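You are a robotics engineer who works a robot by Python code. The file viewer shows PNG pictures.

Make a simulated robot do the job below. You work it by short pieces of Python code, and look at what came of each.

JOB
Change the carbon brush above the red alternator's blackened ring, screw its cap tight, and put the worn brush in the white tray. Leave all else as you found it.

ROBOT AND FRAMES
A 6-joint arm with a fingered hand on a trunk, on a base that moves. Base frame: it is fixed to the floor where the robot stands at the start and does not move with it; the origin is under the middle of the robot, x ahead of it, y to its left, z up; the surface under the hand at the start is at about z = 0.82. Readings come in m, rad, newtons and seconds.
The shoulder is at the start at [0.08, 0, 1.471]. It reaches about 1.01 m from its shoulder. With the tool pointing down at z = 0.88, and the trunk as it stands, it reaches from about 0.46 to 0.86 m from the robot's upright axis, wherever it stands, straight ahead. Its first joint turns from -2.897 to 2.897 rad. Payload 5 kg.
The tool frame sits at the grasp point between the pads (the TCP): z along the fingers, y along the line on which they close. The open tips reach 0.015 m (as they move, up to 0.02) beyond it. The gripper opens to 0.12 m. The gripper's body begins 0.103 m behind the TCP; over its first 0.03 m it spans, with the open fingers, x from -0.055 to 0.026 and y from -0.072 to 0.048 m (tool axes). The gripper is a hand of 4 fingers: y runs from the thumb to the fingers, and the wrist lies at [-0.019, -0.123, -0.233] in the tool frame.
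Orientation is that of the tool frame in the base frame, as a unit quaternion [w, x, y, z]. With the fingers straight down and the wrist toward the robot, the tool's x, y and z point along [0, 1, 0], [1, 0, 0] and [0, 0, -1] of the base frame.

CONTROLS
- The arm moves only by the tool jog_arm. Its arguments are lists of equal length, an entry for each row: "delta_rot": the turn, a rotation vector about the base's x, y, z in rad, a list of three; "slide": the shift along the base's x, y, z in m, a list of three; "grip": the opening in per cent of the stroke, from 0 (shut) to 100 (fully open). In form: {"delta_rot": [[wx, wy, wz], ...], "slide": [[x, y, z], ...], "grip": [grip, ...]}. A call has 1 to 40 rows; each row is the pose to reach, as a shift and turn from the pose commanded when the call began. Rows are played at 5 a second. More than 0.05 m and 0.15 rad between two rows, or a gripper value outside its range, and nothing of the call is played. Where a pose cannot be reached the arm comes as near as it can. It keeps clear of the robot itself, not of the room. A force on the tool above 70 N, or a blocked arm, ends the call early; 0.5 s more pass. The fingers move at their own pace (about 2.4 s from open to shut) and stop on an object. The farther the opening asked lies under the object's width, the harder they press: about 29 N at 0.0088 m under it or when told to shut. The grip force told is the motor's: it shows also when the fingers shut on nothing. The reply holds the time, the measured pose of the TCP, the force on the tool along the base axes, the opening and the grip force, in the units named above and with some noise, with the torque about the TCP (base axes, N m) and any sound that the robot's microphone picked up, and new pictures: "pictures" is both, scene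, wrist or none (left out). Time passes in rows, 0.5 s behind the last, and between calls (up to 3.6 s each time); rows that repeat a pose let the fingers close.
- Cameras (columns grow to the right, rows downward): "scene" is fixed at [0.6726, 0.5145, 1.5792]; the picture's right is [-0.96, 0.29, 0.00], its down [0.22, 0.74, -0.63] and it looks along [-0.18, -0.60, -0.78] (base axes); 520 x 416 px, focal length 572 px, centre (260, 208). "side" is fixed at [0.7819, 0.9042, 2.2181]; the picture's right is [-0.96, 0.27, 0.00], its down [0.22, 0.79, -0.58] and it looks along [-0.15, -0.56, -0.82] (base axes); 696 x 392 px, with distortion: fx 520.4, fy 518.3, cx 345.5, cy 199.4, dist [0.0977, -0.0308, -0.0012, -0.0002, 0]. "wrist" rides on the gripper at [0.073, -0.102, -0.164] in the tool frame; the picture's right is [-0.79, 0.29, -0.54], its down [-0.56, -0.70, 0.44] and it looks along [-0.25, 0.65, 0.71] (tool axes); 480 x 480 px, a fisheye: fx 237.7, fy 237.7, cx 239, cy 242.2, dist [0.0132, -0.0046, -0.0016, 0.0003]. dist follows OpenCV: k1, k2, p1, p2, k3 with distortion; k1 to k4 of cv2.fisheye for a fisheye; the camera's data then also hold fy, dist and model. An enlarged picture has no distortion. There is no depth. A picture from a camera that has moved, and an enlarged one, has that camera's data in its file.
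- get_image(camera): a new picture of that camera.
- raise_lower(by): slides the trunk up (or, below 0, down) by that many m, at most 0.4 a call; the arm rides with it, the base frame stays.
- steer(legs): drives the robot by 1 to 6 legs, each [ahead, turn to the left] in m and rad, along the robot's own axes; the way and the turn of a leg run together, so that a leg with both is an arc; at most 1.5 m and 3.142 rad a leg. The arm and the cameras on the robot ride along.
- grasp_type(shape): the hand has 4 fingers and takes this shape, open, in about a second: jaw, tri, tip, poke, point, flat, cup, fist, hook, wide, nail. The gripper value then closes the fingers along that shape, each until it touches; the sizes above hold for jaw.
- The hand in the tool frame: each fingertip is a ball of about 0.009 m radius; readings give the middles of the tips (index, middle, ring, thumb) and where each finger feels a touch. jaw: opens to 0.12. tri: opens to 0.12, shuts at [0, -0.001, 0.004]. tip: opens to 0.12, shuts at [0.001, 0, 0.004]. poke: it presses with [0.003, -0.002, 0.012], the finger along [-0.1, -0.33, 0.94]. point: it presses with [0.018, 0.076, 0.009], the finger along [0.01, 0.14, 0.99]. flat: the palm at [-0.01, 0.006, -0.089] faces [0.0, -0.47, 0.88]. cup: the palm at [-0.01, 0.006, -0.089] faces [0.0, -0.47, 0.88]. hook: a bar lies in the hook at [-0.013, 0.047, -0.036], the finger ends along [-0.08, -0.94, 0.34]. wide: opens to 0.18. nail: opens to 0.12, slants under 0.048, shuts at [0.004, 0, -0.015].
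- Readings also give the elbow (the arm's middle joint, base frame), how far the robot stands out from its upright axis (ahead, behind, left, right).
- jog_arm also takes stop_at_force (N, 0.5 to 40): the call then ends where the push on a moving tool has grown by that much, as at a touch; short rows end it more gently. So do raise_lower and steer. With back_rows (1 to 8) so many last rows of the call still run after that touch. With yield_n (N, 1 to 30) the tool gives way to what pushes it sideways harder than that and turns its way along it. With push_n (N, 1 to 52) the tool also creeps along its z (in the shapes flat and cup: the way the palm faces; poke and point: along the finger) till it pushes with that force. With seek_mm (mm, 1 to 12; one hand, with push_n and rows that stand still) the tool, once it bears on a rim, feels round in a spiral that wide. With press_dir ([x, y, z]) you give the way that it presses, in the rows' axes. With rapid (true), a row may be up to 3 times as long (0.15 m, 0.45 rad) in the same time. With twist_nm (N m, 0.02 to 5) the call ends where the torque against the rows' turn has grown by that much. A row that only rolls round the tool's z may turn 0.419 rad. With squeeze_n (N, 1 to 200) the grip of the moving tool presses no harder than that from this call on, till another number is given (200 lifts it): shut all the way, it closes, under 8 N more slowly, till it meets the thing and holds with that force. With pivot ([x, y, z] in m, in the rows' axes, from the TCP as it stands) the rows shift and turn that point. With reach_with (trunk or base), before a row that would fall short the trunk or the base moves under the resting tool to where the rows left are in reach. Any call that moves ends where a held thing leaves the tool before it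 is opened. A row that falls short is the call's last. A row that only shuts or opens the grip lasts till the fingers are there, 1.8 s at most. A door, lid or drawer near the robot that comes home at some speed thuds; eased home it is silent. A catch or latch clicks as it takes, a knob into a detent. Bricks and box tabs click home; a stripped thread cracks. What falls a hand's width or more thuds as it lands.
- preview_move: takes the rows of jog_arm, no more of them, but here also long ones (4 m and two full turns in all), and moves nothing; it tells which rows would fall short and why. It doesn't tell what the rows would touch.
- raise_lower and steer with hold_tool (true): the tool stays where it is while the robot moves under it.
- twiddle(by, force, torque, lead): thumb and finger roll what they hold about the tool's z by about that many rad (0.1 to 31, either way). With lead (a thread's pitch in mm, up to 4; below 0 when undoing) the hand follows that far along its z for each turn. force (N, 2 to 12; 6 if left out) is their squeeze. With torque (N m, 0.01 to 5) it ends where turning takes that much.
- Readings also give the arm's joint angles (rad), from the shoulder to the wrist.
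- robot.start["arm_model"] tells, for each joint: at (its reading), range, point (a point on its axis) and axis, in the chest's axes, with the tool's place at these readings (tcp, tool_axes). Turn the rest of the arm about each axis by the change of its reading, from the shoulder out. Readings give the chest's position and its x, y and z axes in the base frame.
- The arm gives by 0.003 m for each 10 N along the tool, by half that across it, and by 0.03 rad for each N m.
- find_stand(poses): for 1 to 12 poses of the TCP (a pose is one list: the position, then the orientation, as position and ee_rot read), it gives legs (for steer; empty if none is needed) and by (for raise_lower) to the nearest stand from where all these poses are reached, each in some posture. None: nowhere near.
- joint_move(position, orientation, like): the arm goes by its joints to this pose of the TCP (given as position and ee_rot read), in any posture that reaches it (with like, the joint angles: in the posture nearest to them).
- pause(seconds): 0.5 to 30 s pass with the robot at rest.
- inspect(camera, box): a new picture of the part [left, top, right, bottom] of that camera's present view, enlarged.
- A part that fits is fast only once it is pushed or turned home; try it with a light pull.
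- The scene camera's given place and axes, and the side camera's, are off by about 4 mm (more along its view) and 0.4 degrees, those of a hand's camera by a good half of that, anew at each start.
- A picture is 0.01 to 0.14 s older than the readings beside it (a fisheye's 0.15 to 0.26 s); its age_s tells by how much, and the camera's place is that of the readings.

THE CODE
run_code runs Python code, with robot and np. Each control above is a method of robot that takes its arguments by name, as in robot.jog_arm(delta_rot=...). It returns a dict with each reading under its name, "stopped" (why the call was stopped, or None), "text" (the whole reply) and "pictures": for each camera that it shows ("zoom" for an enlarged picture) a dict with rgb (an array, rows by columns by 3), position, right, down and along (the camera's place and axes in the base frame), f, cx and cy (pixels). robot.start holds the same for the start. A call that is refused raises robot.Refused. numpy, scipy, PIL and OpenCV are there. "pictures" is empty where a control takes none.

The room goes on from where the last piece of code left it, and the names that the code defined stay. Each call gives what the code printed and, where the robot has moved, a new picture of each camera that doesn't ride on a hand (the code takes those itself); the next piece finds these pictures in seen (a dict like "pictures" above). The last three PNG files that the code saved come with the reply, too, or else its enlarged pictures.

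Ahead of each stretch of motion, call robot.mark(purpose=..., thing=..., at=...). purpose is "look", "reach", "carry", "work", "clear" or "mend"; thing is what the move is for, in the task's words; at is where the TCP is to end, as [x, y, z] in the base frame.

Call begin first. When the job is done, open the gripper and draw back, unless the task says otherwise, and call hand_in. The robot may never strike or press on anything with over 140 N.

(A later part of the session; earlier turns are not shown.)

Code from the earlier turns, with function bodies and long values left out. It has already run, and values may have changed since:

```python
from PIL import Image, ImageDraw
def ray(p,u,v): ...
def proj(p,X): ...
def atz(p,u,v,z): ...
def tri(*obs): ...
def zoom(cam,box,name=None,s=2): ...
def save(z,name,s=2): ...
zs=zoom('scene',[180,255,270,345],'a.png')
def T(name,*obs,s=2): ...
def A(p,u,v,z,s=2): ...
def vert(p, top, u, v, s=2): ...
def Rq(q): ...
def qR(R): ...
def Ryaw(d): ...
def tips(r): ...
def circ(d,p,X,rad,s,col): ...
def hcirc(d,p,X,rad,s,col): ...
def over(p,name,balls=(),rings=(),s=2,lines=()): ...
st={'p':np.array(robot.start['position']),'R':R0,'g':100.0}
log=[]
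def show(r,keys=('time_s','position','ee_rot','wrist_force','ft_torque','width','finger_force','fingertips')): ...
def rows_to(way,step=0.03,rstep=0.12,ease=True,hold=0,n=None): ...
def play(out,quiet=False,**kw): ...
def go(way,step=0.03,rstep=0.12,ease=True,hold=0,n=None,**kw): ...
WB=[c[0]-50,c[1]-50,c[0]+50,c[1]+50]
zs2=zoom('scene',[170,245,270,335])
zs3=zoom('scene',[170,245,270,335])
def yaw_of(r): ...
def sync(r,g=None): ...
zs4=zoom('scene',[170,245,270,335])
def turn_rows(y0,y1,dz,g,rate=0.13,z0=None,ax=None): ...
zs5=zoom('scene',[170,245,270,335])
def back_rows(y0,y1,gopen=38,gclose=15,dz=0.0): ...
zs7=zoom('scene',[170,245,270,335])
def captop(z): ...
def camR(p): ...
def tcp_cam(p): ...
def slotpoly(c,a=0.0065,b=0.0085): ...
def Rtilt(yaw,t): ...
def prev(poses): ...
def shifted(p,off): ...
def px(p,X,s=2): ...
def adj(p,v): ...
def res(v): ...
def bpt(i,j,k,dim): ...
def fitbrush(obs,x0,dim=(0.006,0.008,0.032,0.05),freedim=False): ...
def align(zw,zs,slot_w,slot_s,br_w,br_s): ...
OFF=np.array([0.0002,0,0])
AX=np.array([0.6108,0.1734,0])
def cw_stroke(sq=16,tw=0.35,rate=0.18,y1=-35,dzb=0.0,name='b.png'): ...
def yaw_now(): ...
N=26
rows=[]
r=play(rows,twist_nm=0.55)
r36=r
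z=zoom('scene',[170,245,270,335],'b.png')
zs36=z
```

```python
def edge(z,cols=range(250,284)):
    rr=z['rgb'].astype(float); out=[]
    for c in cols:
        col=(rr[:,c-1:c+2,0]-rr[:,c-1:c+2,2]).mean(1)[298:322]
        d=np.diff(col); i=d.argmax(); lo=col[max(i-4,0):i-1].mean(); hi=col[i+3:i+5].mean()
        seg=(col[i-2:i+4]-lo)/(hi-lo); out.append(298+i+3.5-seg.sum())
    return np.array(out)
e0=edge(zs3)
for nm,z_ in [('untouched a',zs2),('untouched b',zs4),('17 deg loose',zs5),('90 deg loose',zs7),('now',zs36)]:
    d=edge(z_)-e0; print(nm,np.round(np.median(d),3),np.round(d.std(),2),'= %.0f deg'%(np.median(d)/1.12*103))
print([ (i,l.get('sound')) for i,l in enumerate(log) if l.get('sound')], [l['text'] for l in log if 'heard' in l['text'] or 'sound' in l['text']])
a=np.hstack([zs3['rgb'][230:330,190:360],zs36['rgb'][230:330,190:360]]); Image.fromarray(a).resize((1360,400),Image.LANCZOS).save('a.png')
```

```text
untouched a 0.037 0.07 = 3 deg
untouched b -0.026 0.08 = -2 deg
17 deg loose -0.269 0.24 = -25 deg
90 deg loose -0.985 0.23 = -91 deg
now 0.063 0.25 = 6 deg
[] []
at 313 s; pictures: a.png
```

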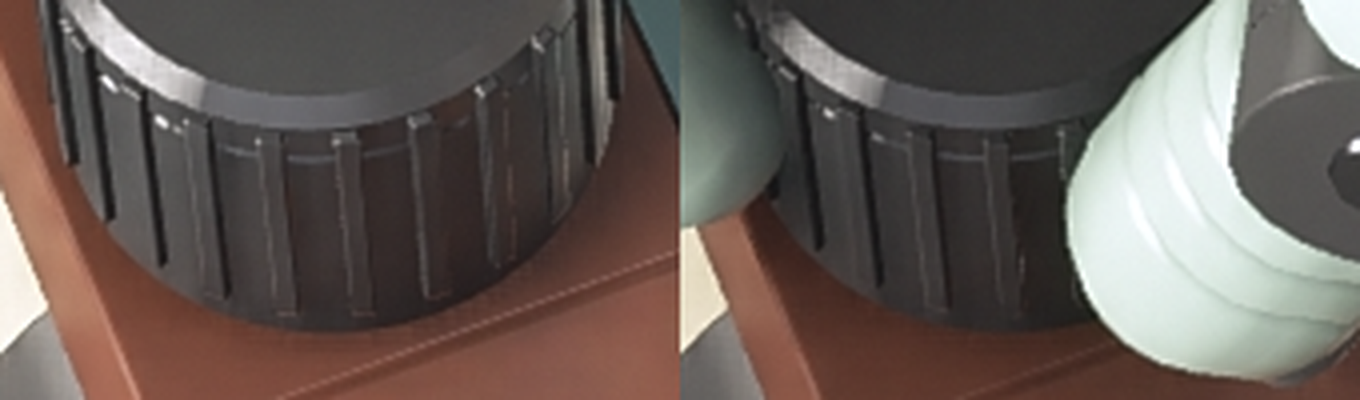

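```python
sync(r36,10)
robot.mark(purpose='clear',thing='cap',at=[0.56,0.13,1.11])
R=Ryaw(-28); p=np.array([0.6110,0.1742,st['p'][2]])
out=[(p,R,33),(p+[0,0,0.001],R,40),(p+[0,0,0.007],R,43),(p+[0,0,0.019],R,45),(p+[0,0,0.036],R,52)]
st0=dict(st); st['p'],st['R'],st['g']=out[-1]
out2=rows_to([([0.60,0.165,1.075],Ryaw(-20),72),([0.56,0.13,1.11],Ryaw(-5),100)],step=0.018,ease=False)
st.update(st0)
p_,R_,g_=out2[-1]; pm=out2[-2][0]
out2=out2[:-1]+[(pm+(p_-pm)*0.6,R_,g_),(pm+(p_-pm)*0.9,R_,g_),(p_,R_,g_)]
rows=out+out2
t=prev([(p,R) for p,R,g in rows]); print(t)
if t.startswith('every'):
    r=play(rows,squeeze_n=200)
    zf=zoom('scene',[180,255,270,345]); 
    a=np.hstack([zs['rgb'],zf['rgb']]); Image.fromarray(a).resize((1560,624),Image.LANCZOS).save('a.png')
    zf2=zoom('scene',[170,245,270,335]); print(captop(zf2), np.median(edge(zf2)-e0))
    zoom('side',[290,275,490,392],'b.png')
    zoom('side',[290,190,400,290],'c.png')
```

```text
every row is in reach
time_s: 316.8
position: [0.5605, 0.1292, 1.1119]
ee_rot: [0.001, 0.741, 0.672, -0.002]
wrist_force: [0.3, -1.1, -0.5]
ft_torque: [0.0, 0.03, -0.02]
width: 0.1142
finger_force: 0.0
shape: tri
fingertips: [[0.0121, 0.0671, 0.0048], [-0.0113, 0.0694, 0.0051], [-0.0328, -0.009, -0.0648], [0.0008, -0.0686, 0.0034]]
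joint angles: [-0.332, 0.272, 0.0, 2.246, -0.272, -1.908, 0.257]
elbow: [0.217, 0.0488, 1.0887]
joints allow a turn about the tool's z of: [0.349, -1.222]
trunk travel left (down, up): [-0.75, 0.09]
robot x, y, heading: [0.0022, -0.0011, -0.003]
stands out: [0.651, 0.296, 0.338, 0.338]
chest position: [0.0006, 0.0001, 1.474]
chest axes: [[1.0, 0.0, -0.0001], [0.0, 1.0, 0.0001], [0.0001, -0.0001, 1.0]]
[138.93 312.13] 0.020492315421705598
at 317 s; pictures: scene, side, a.png, b.png, c.png
```

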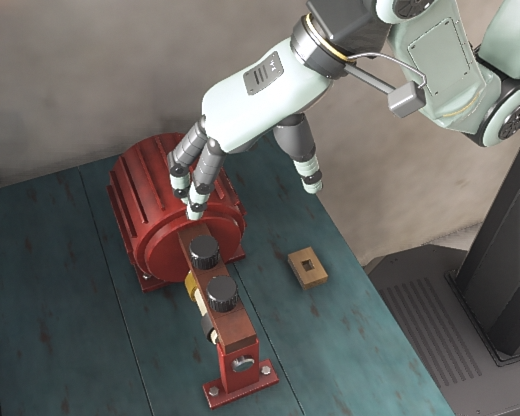

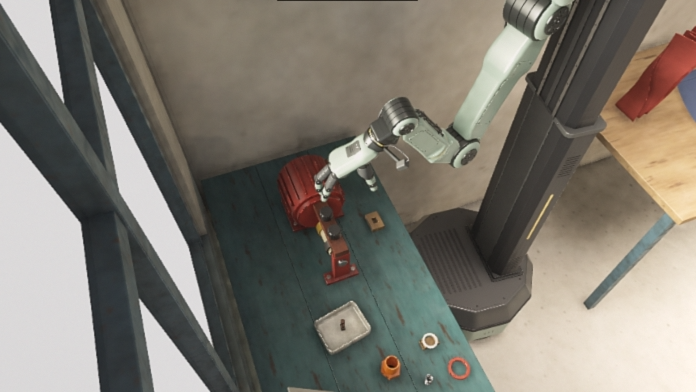

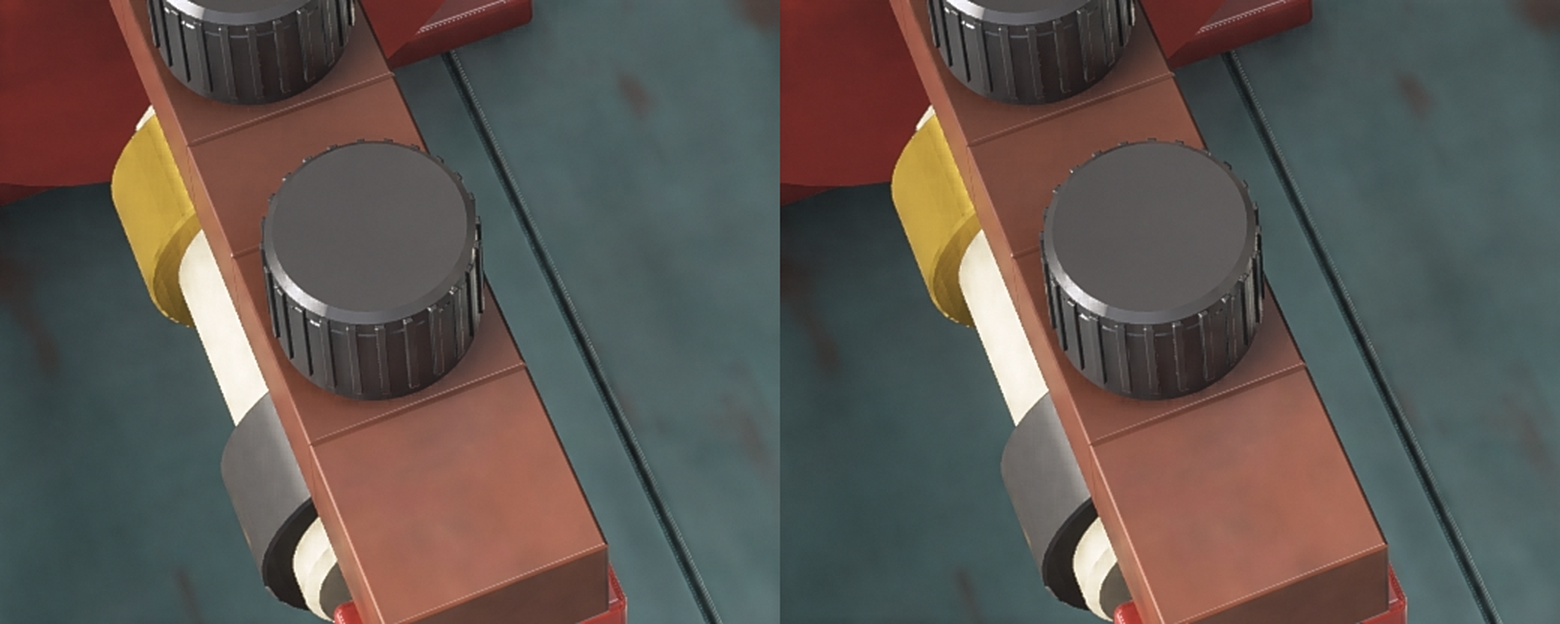

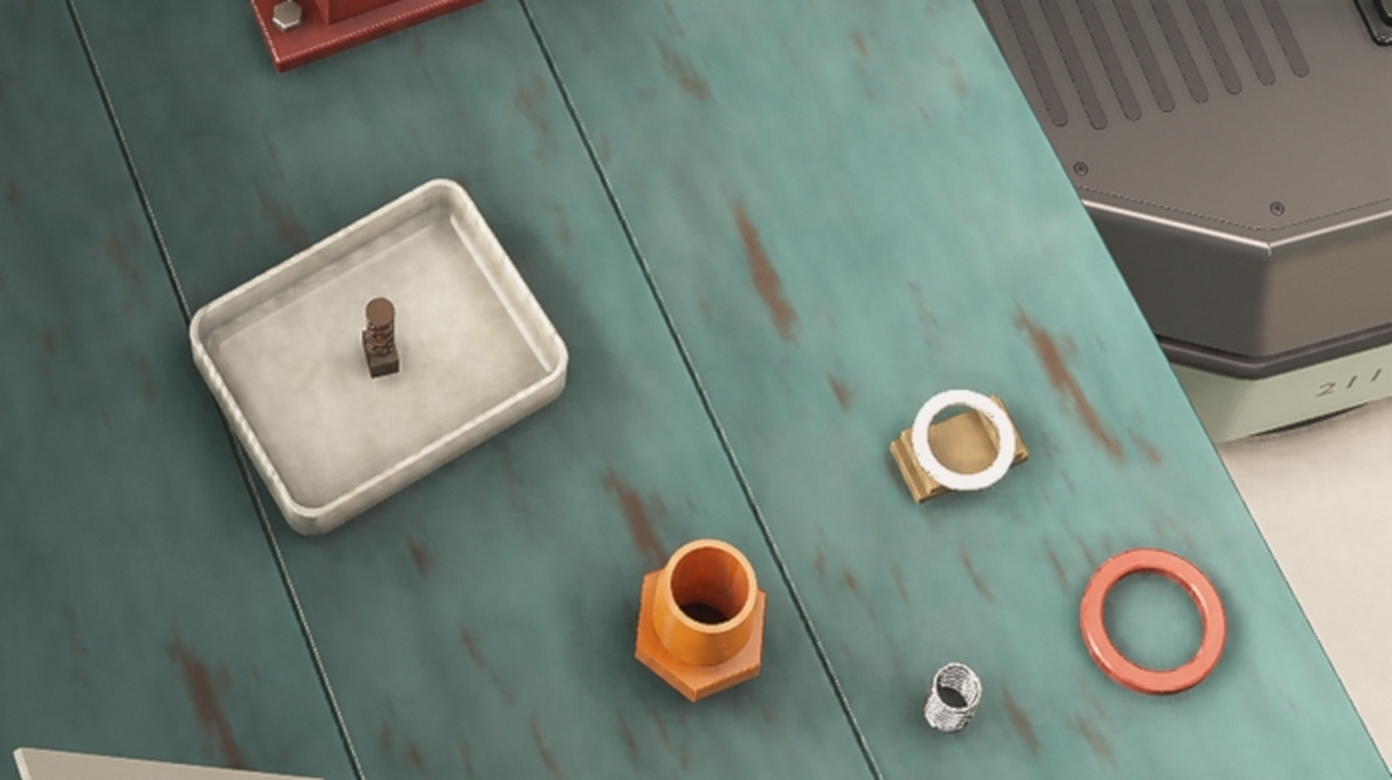

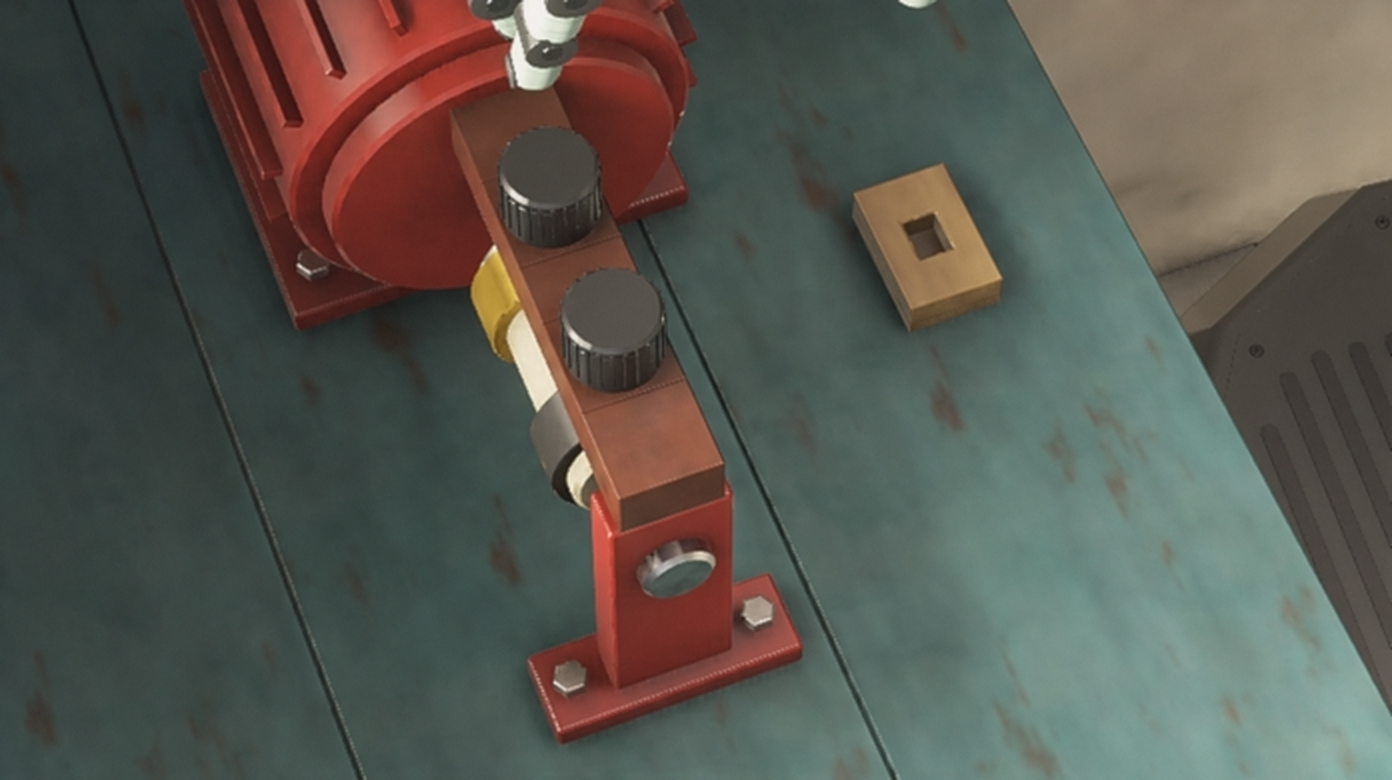

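Request:
hand_in()

```text
Handed in.
```

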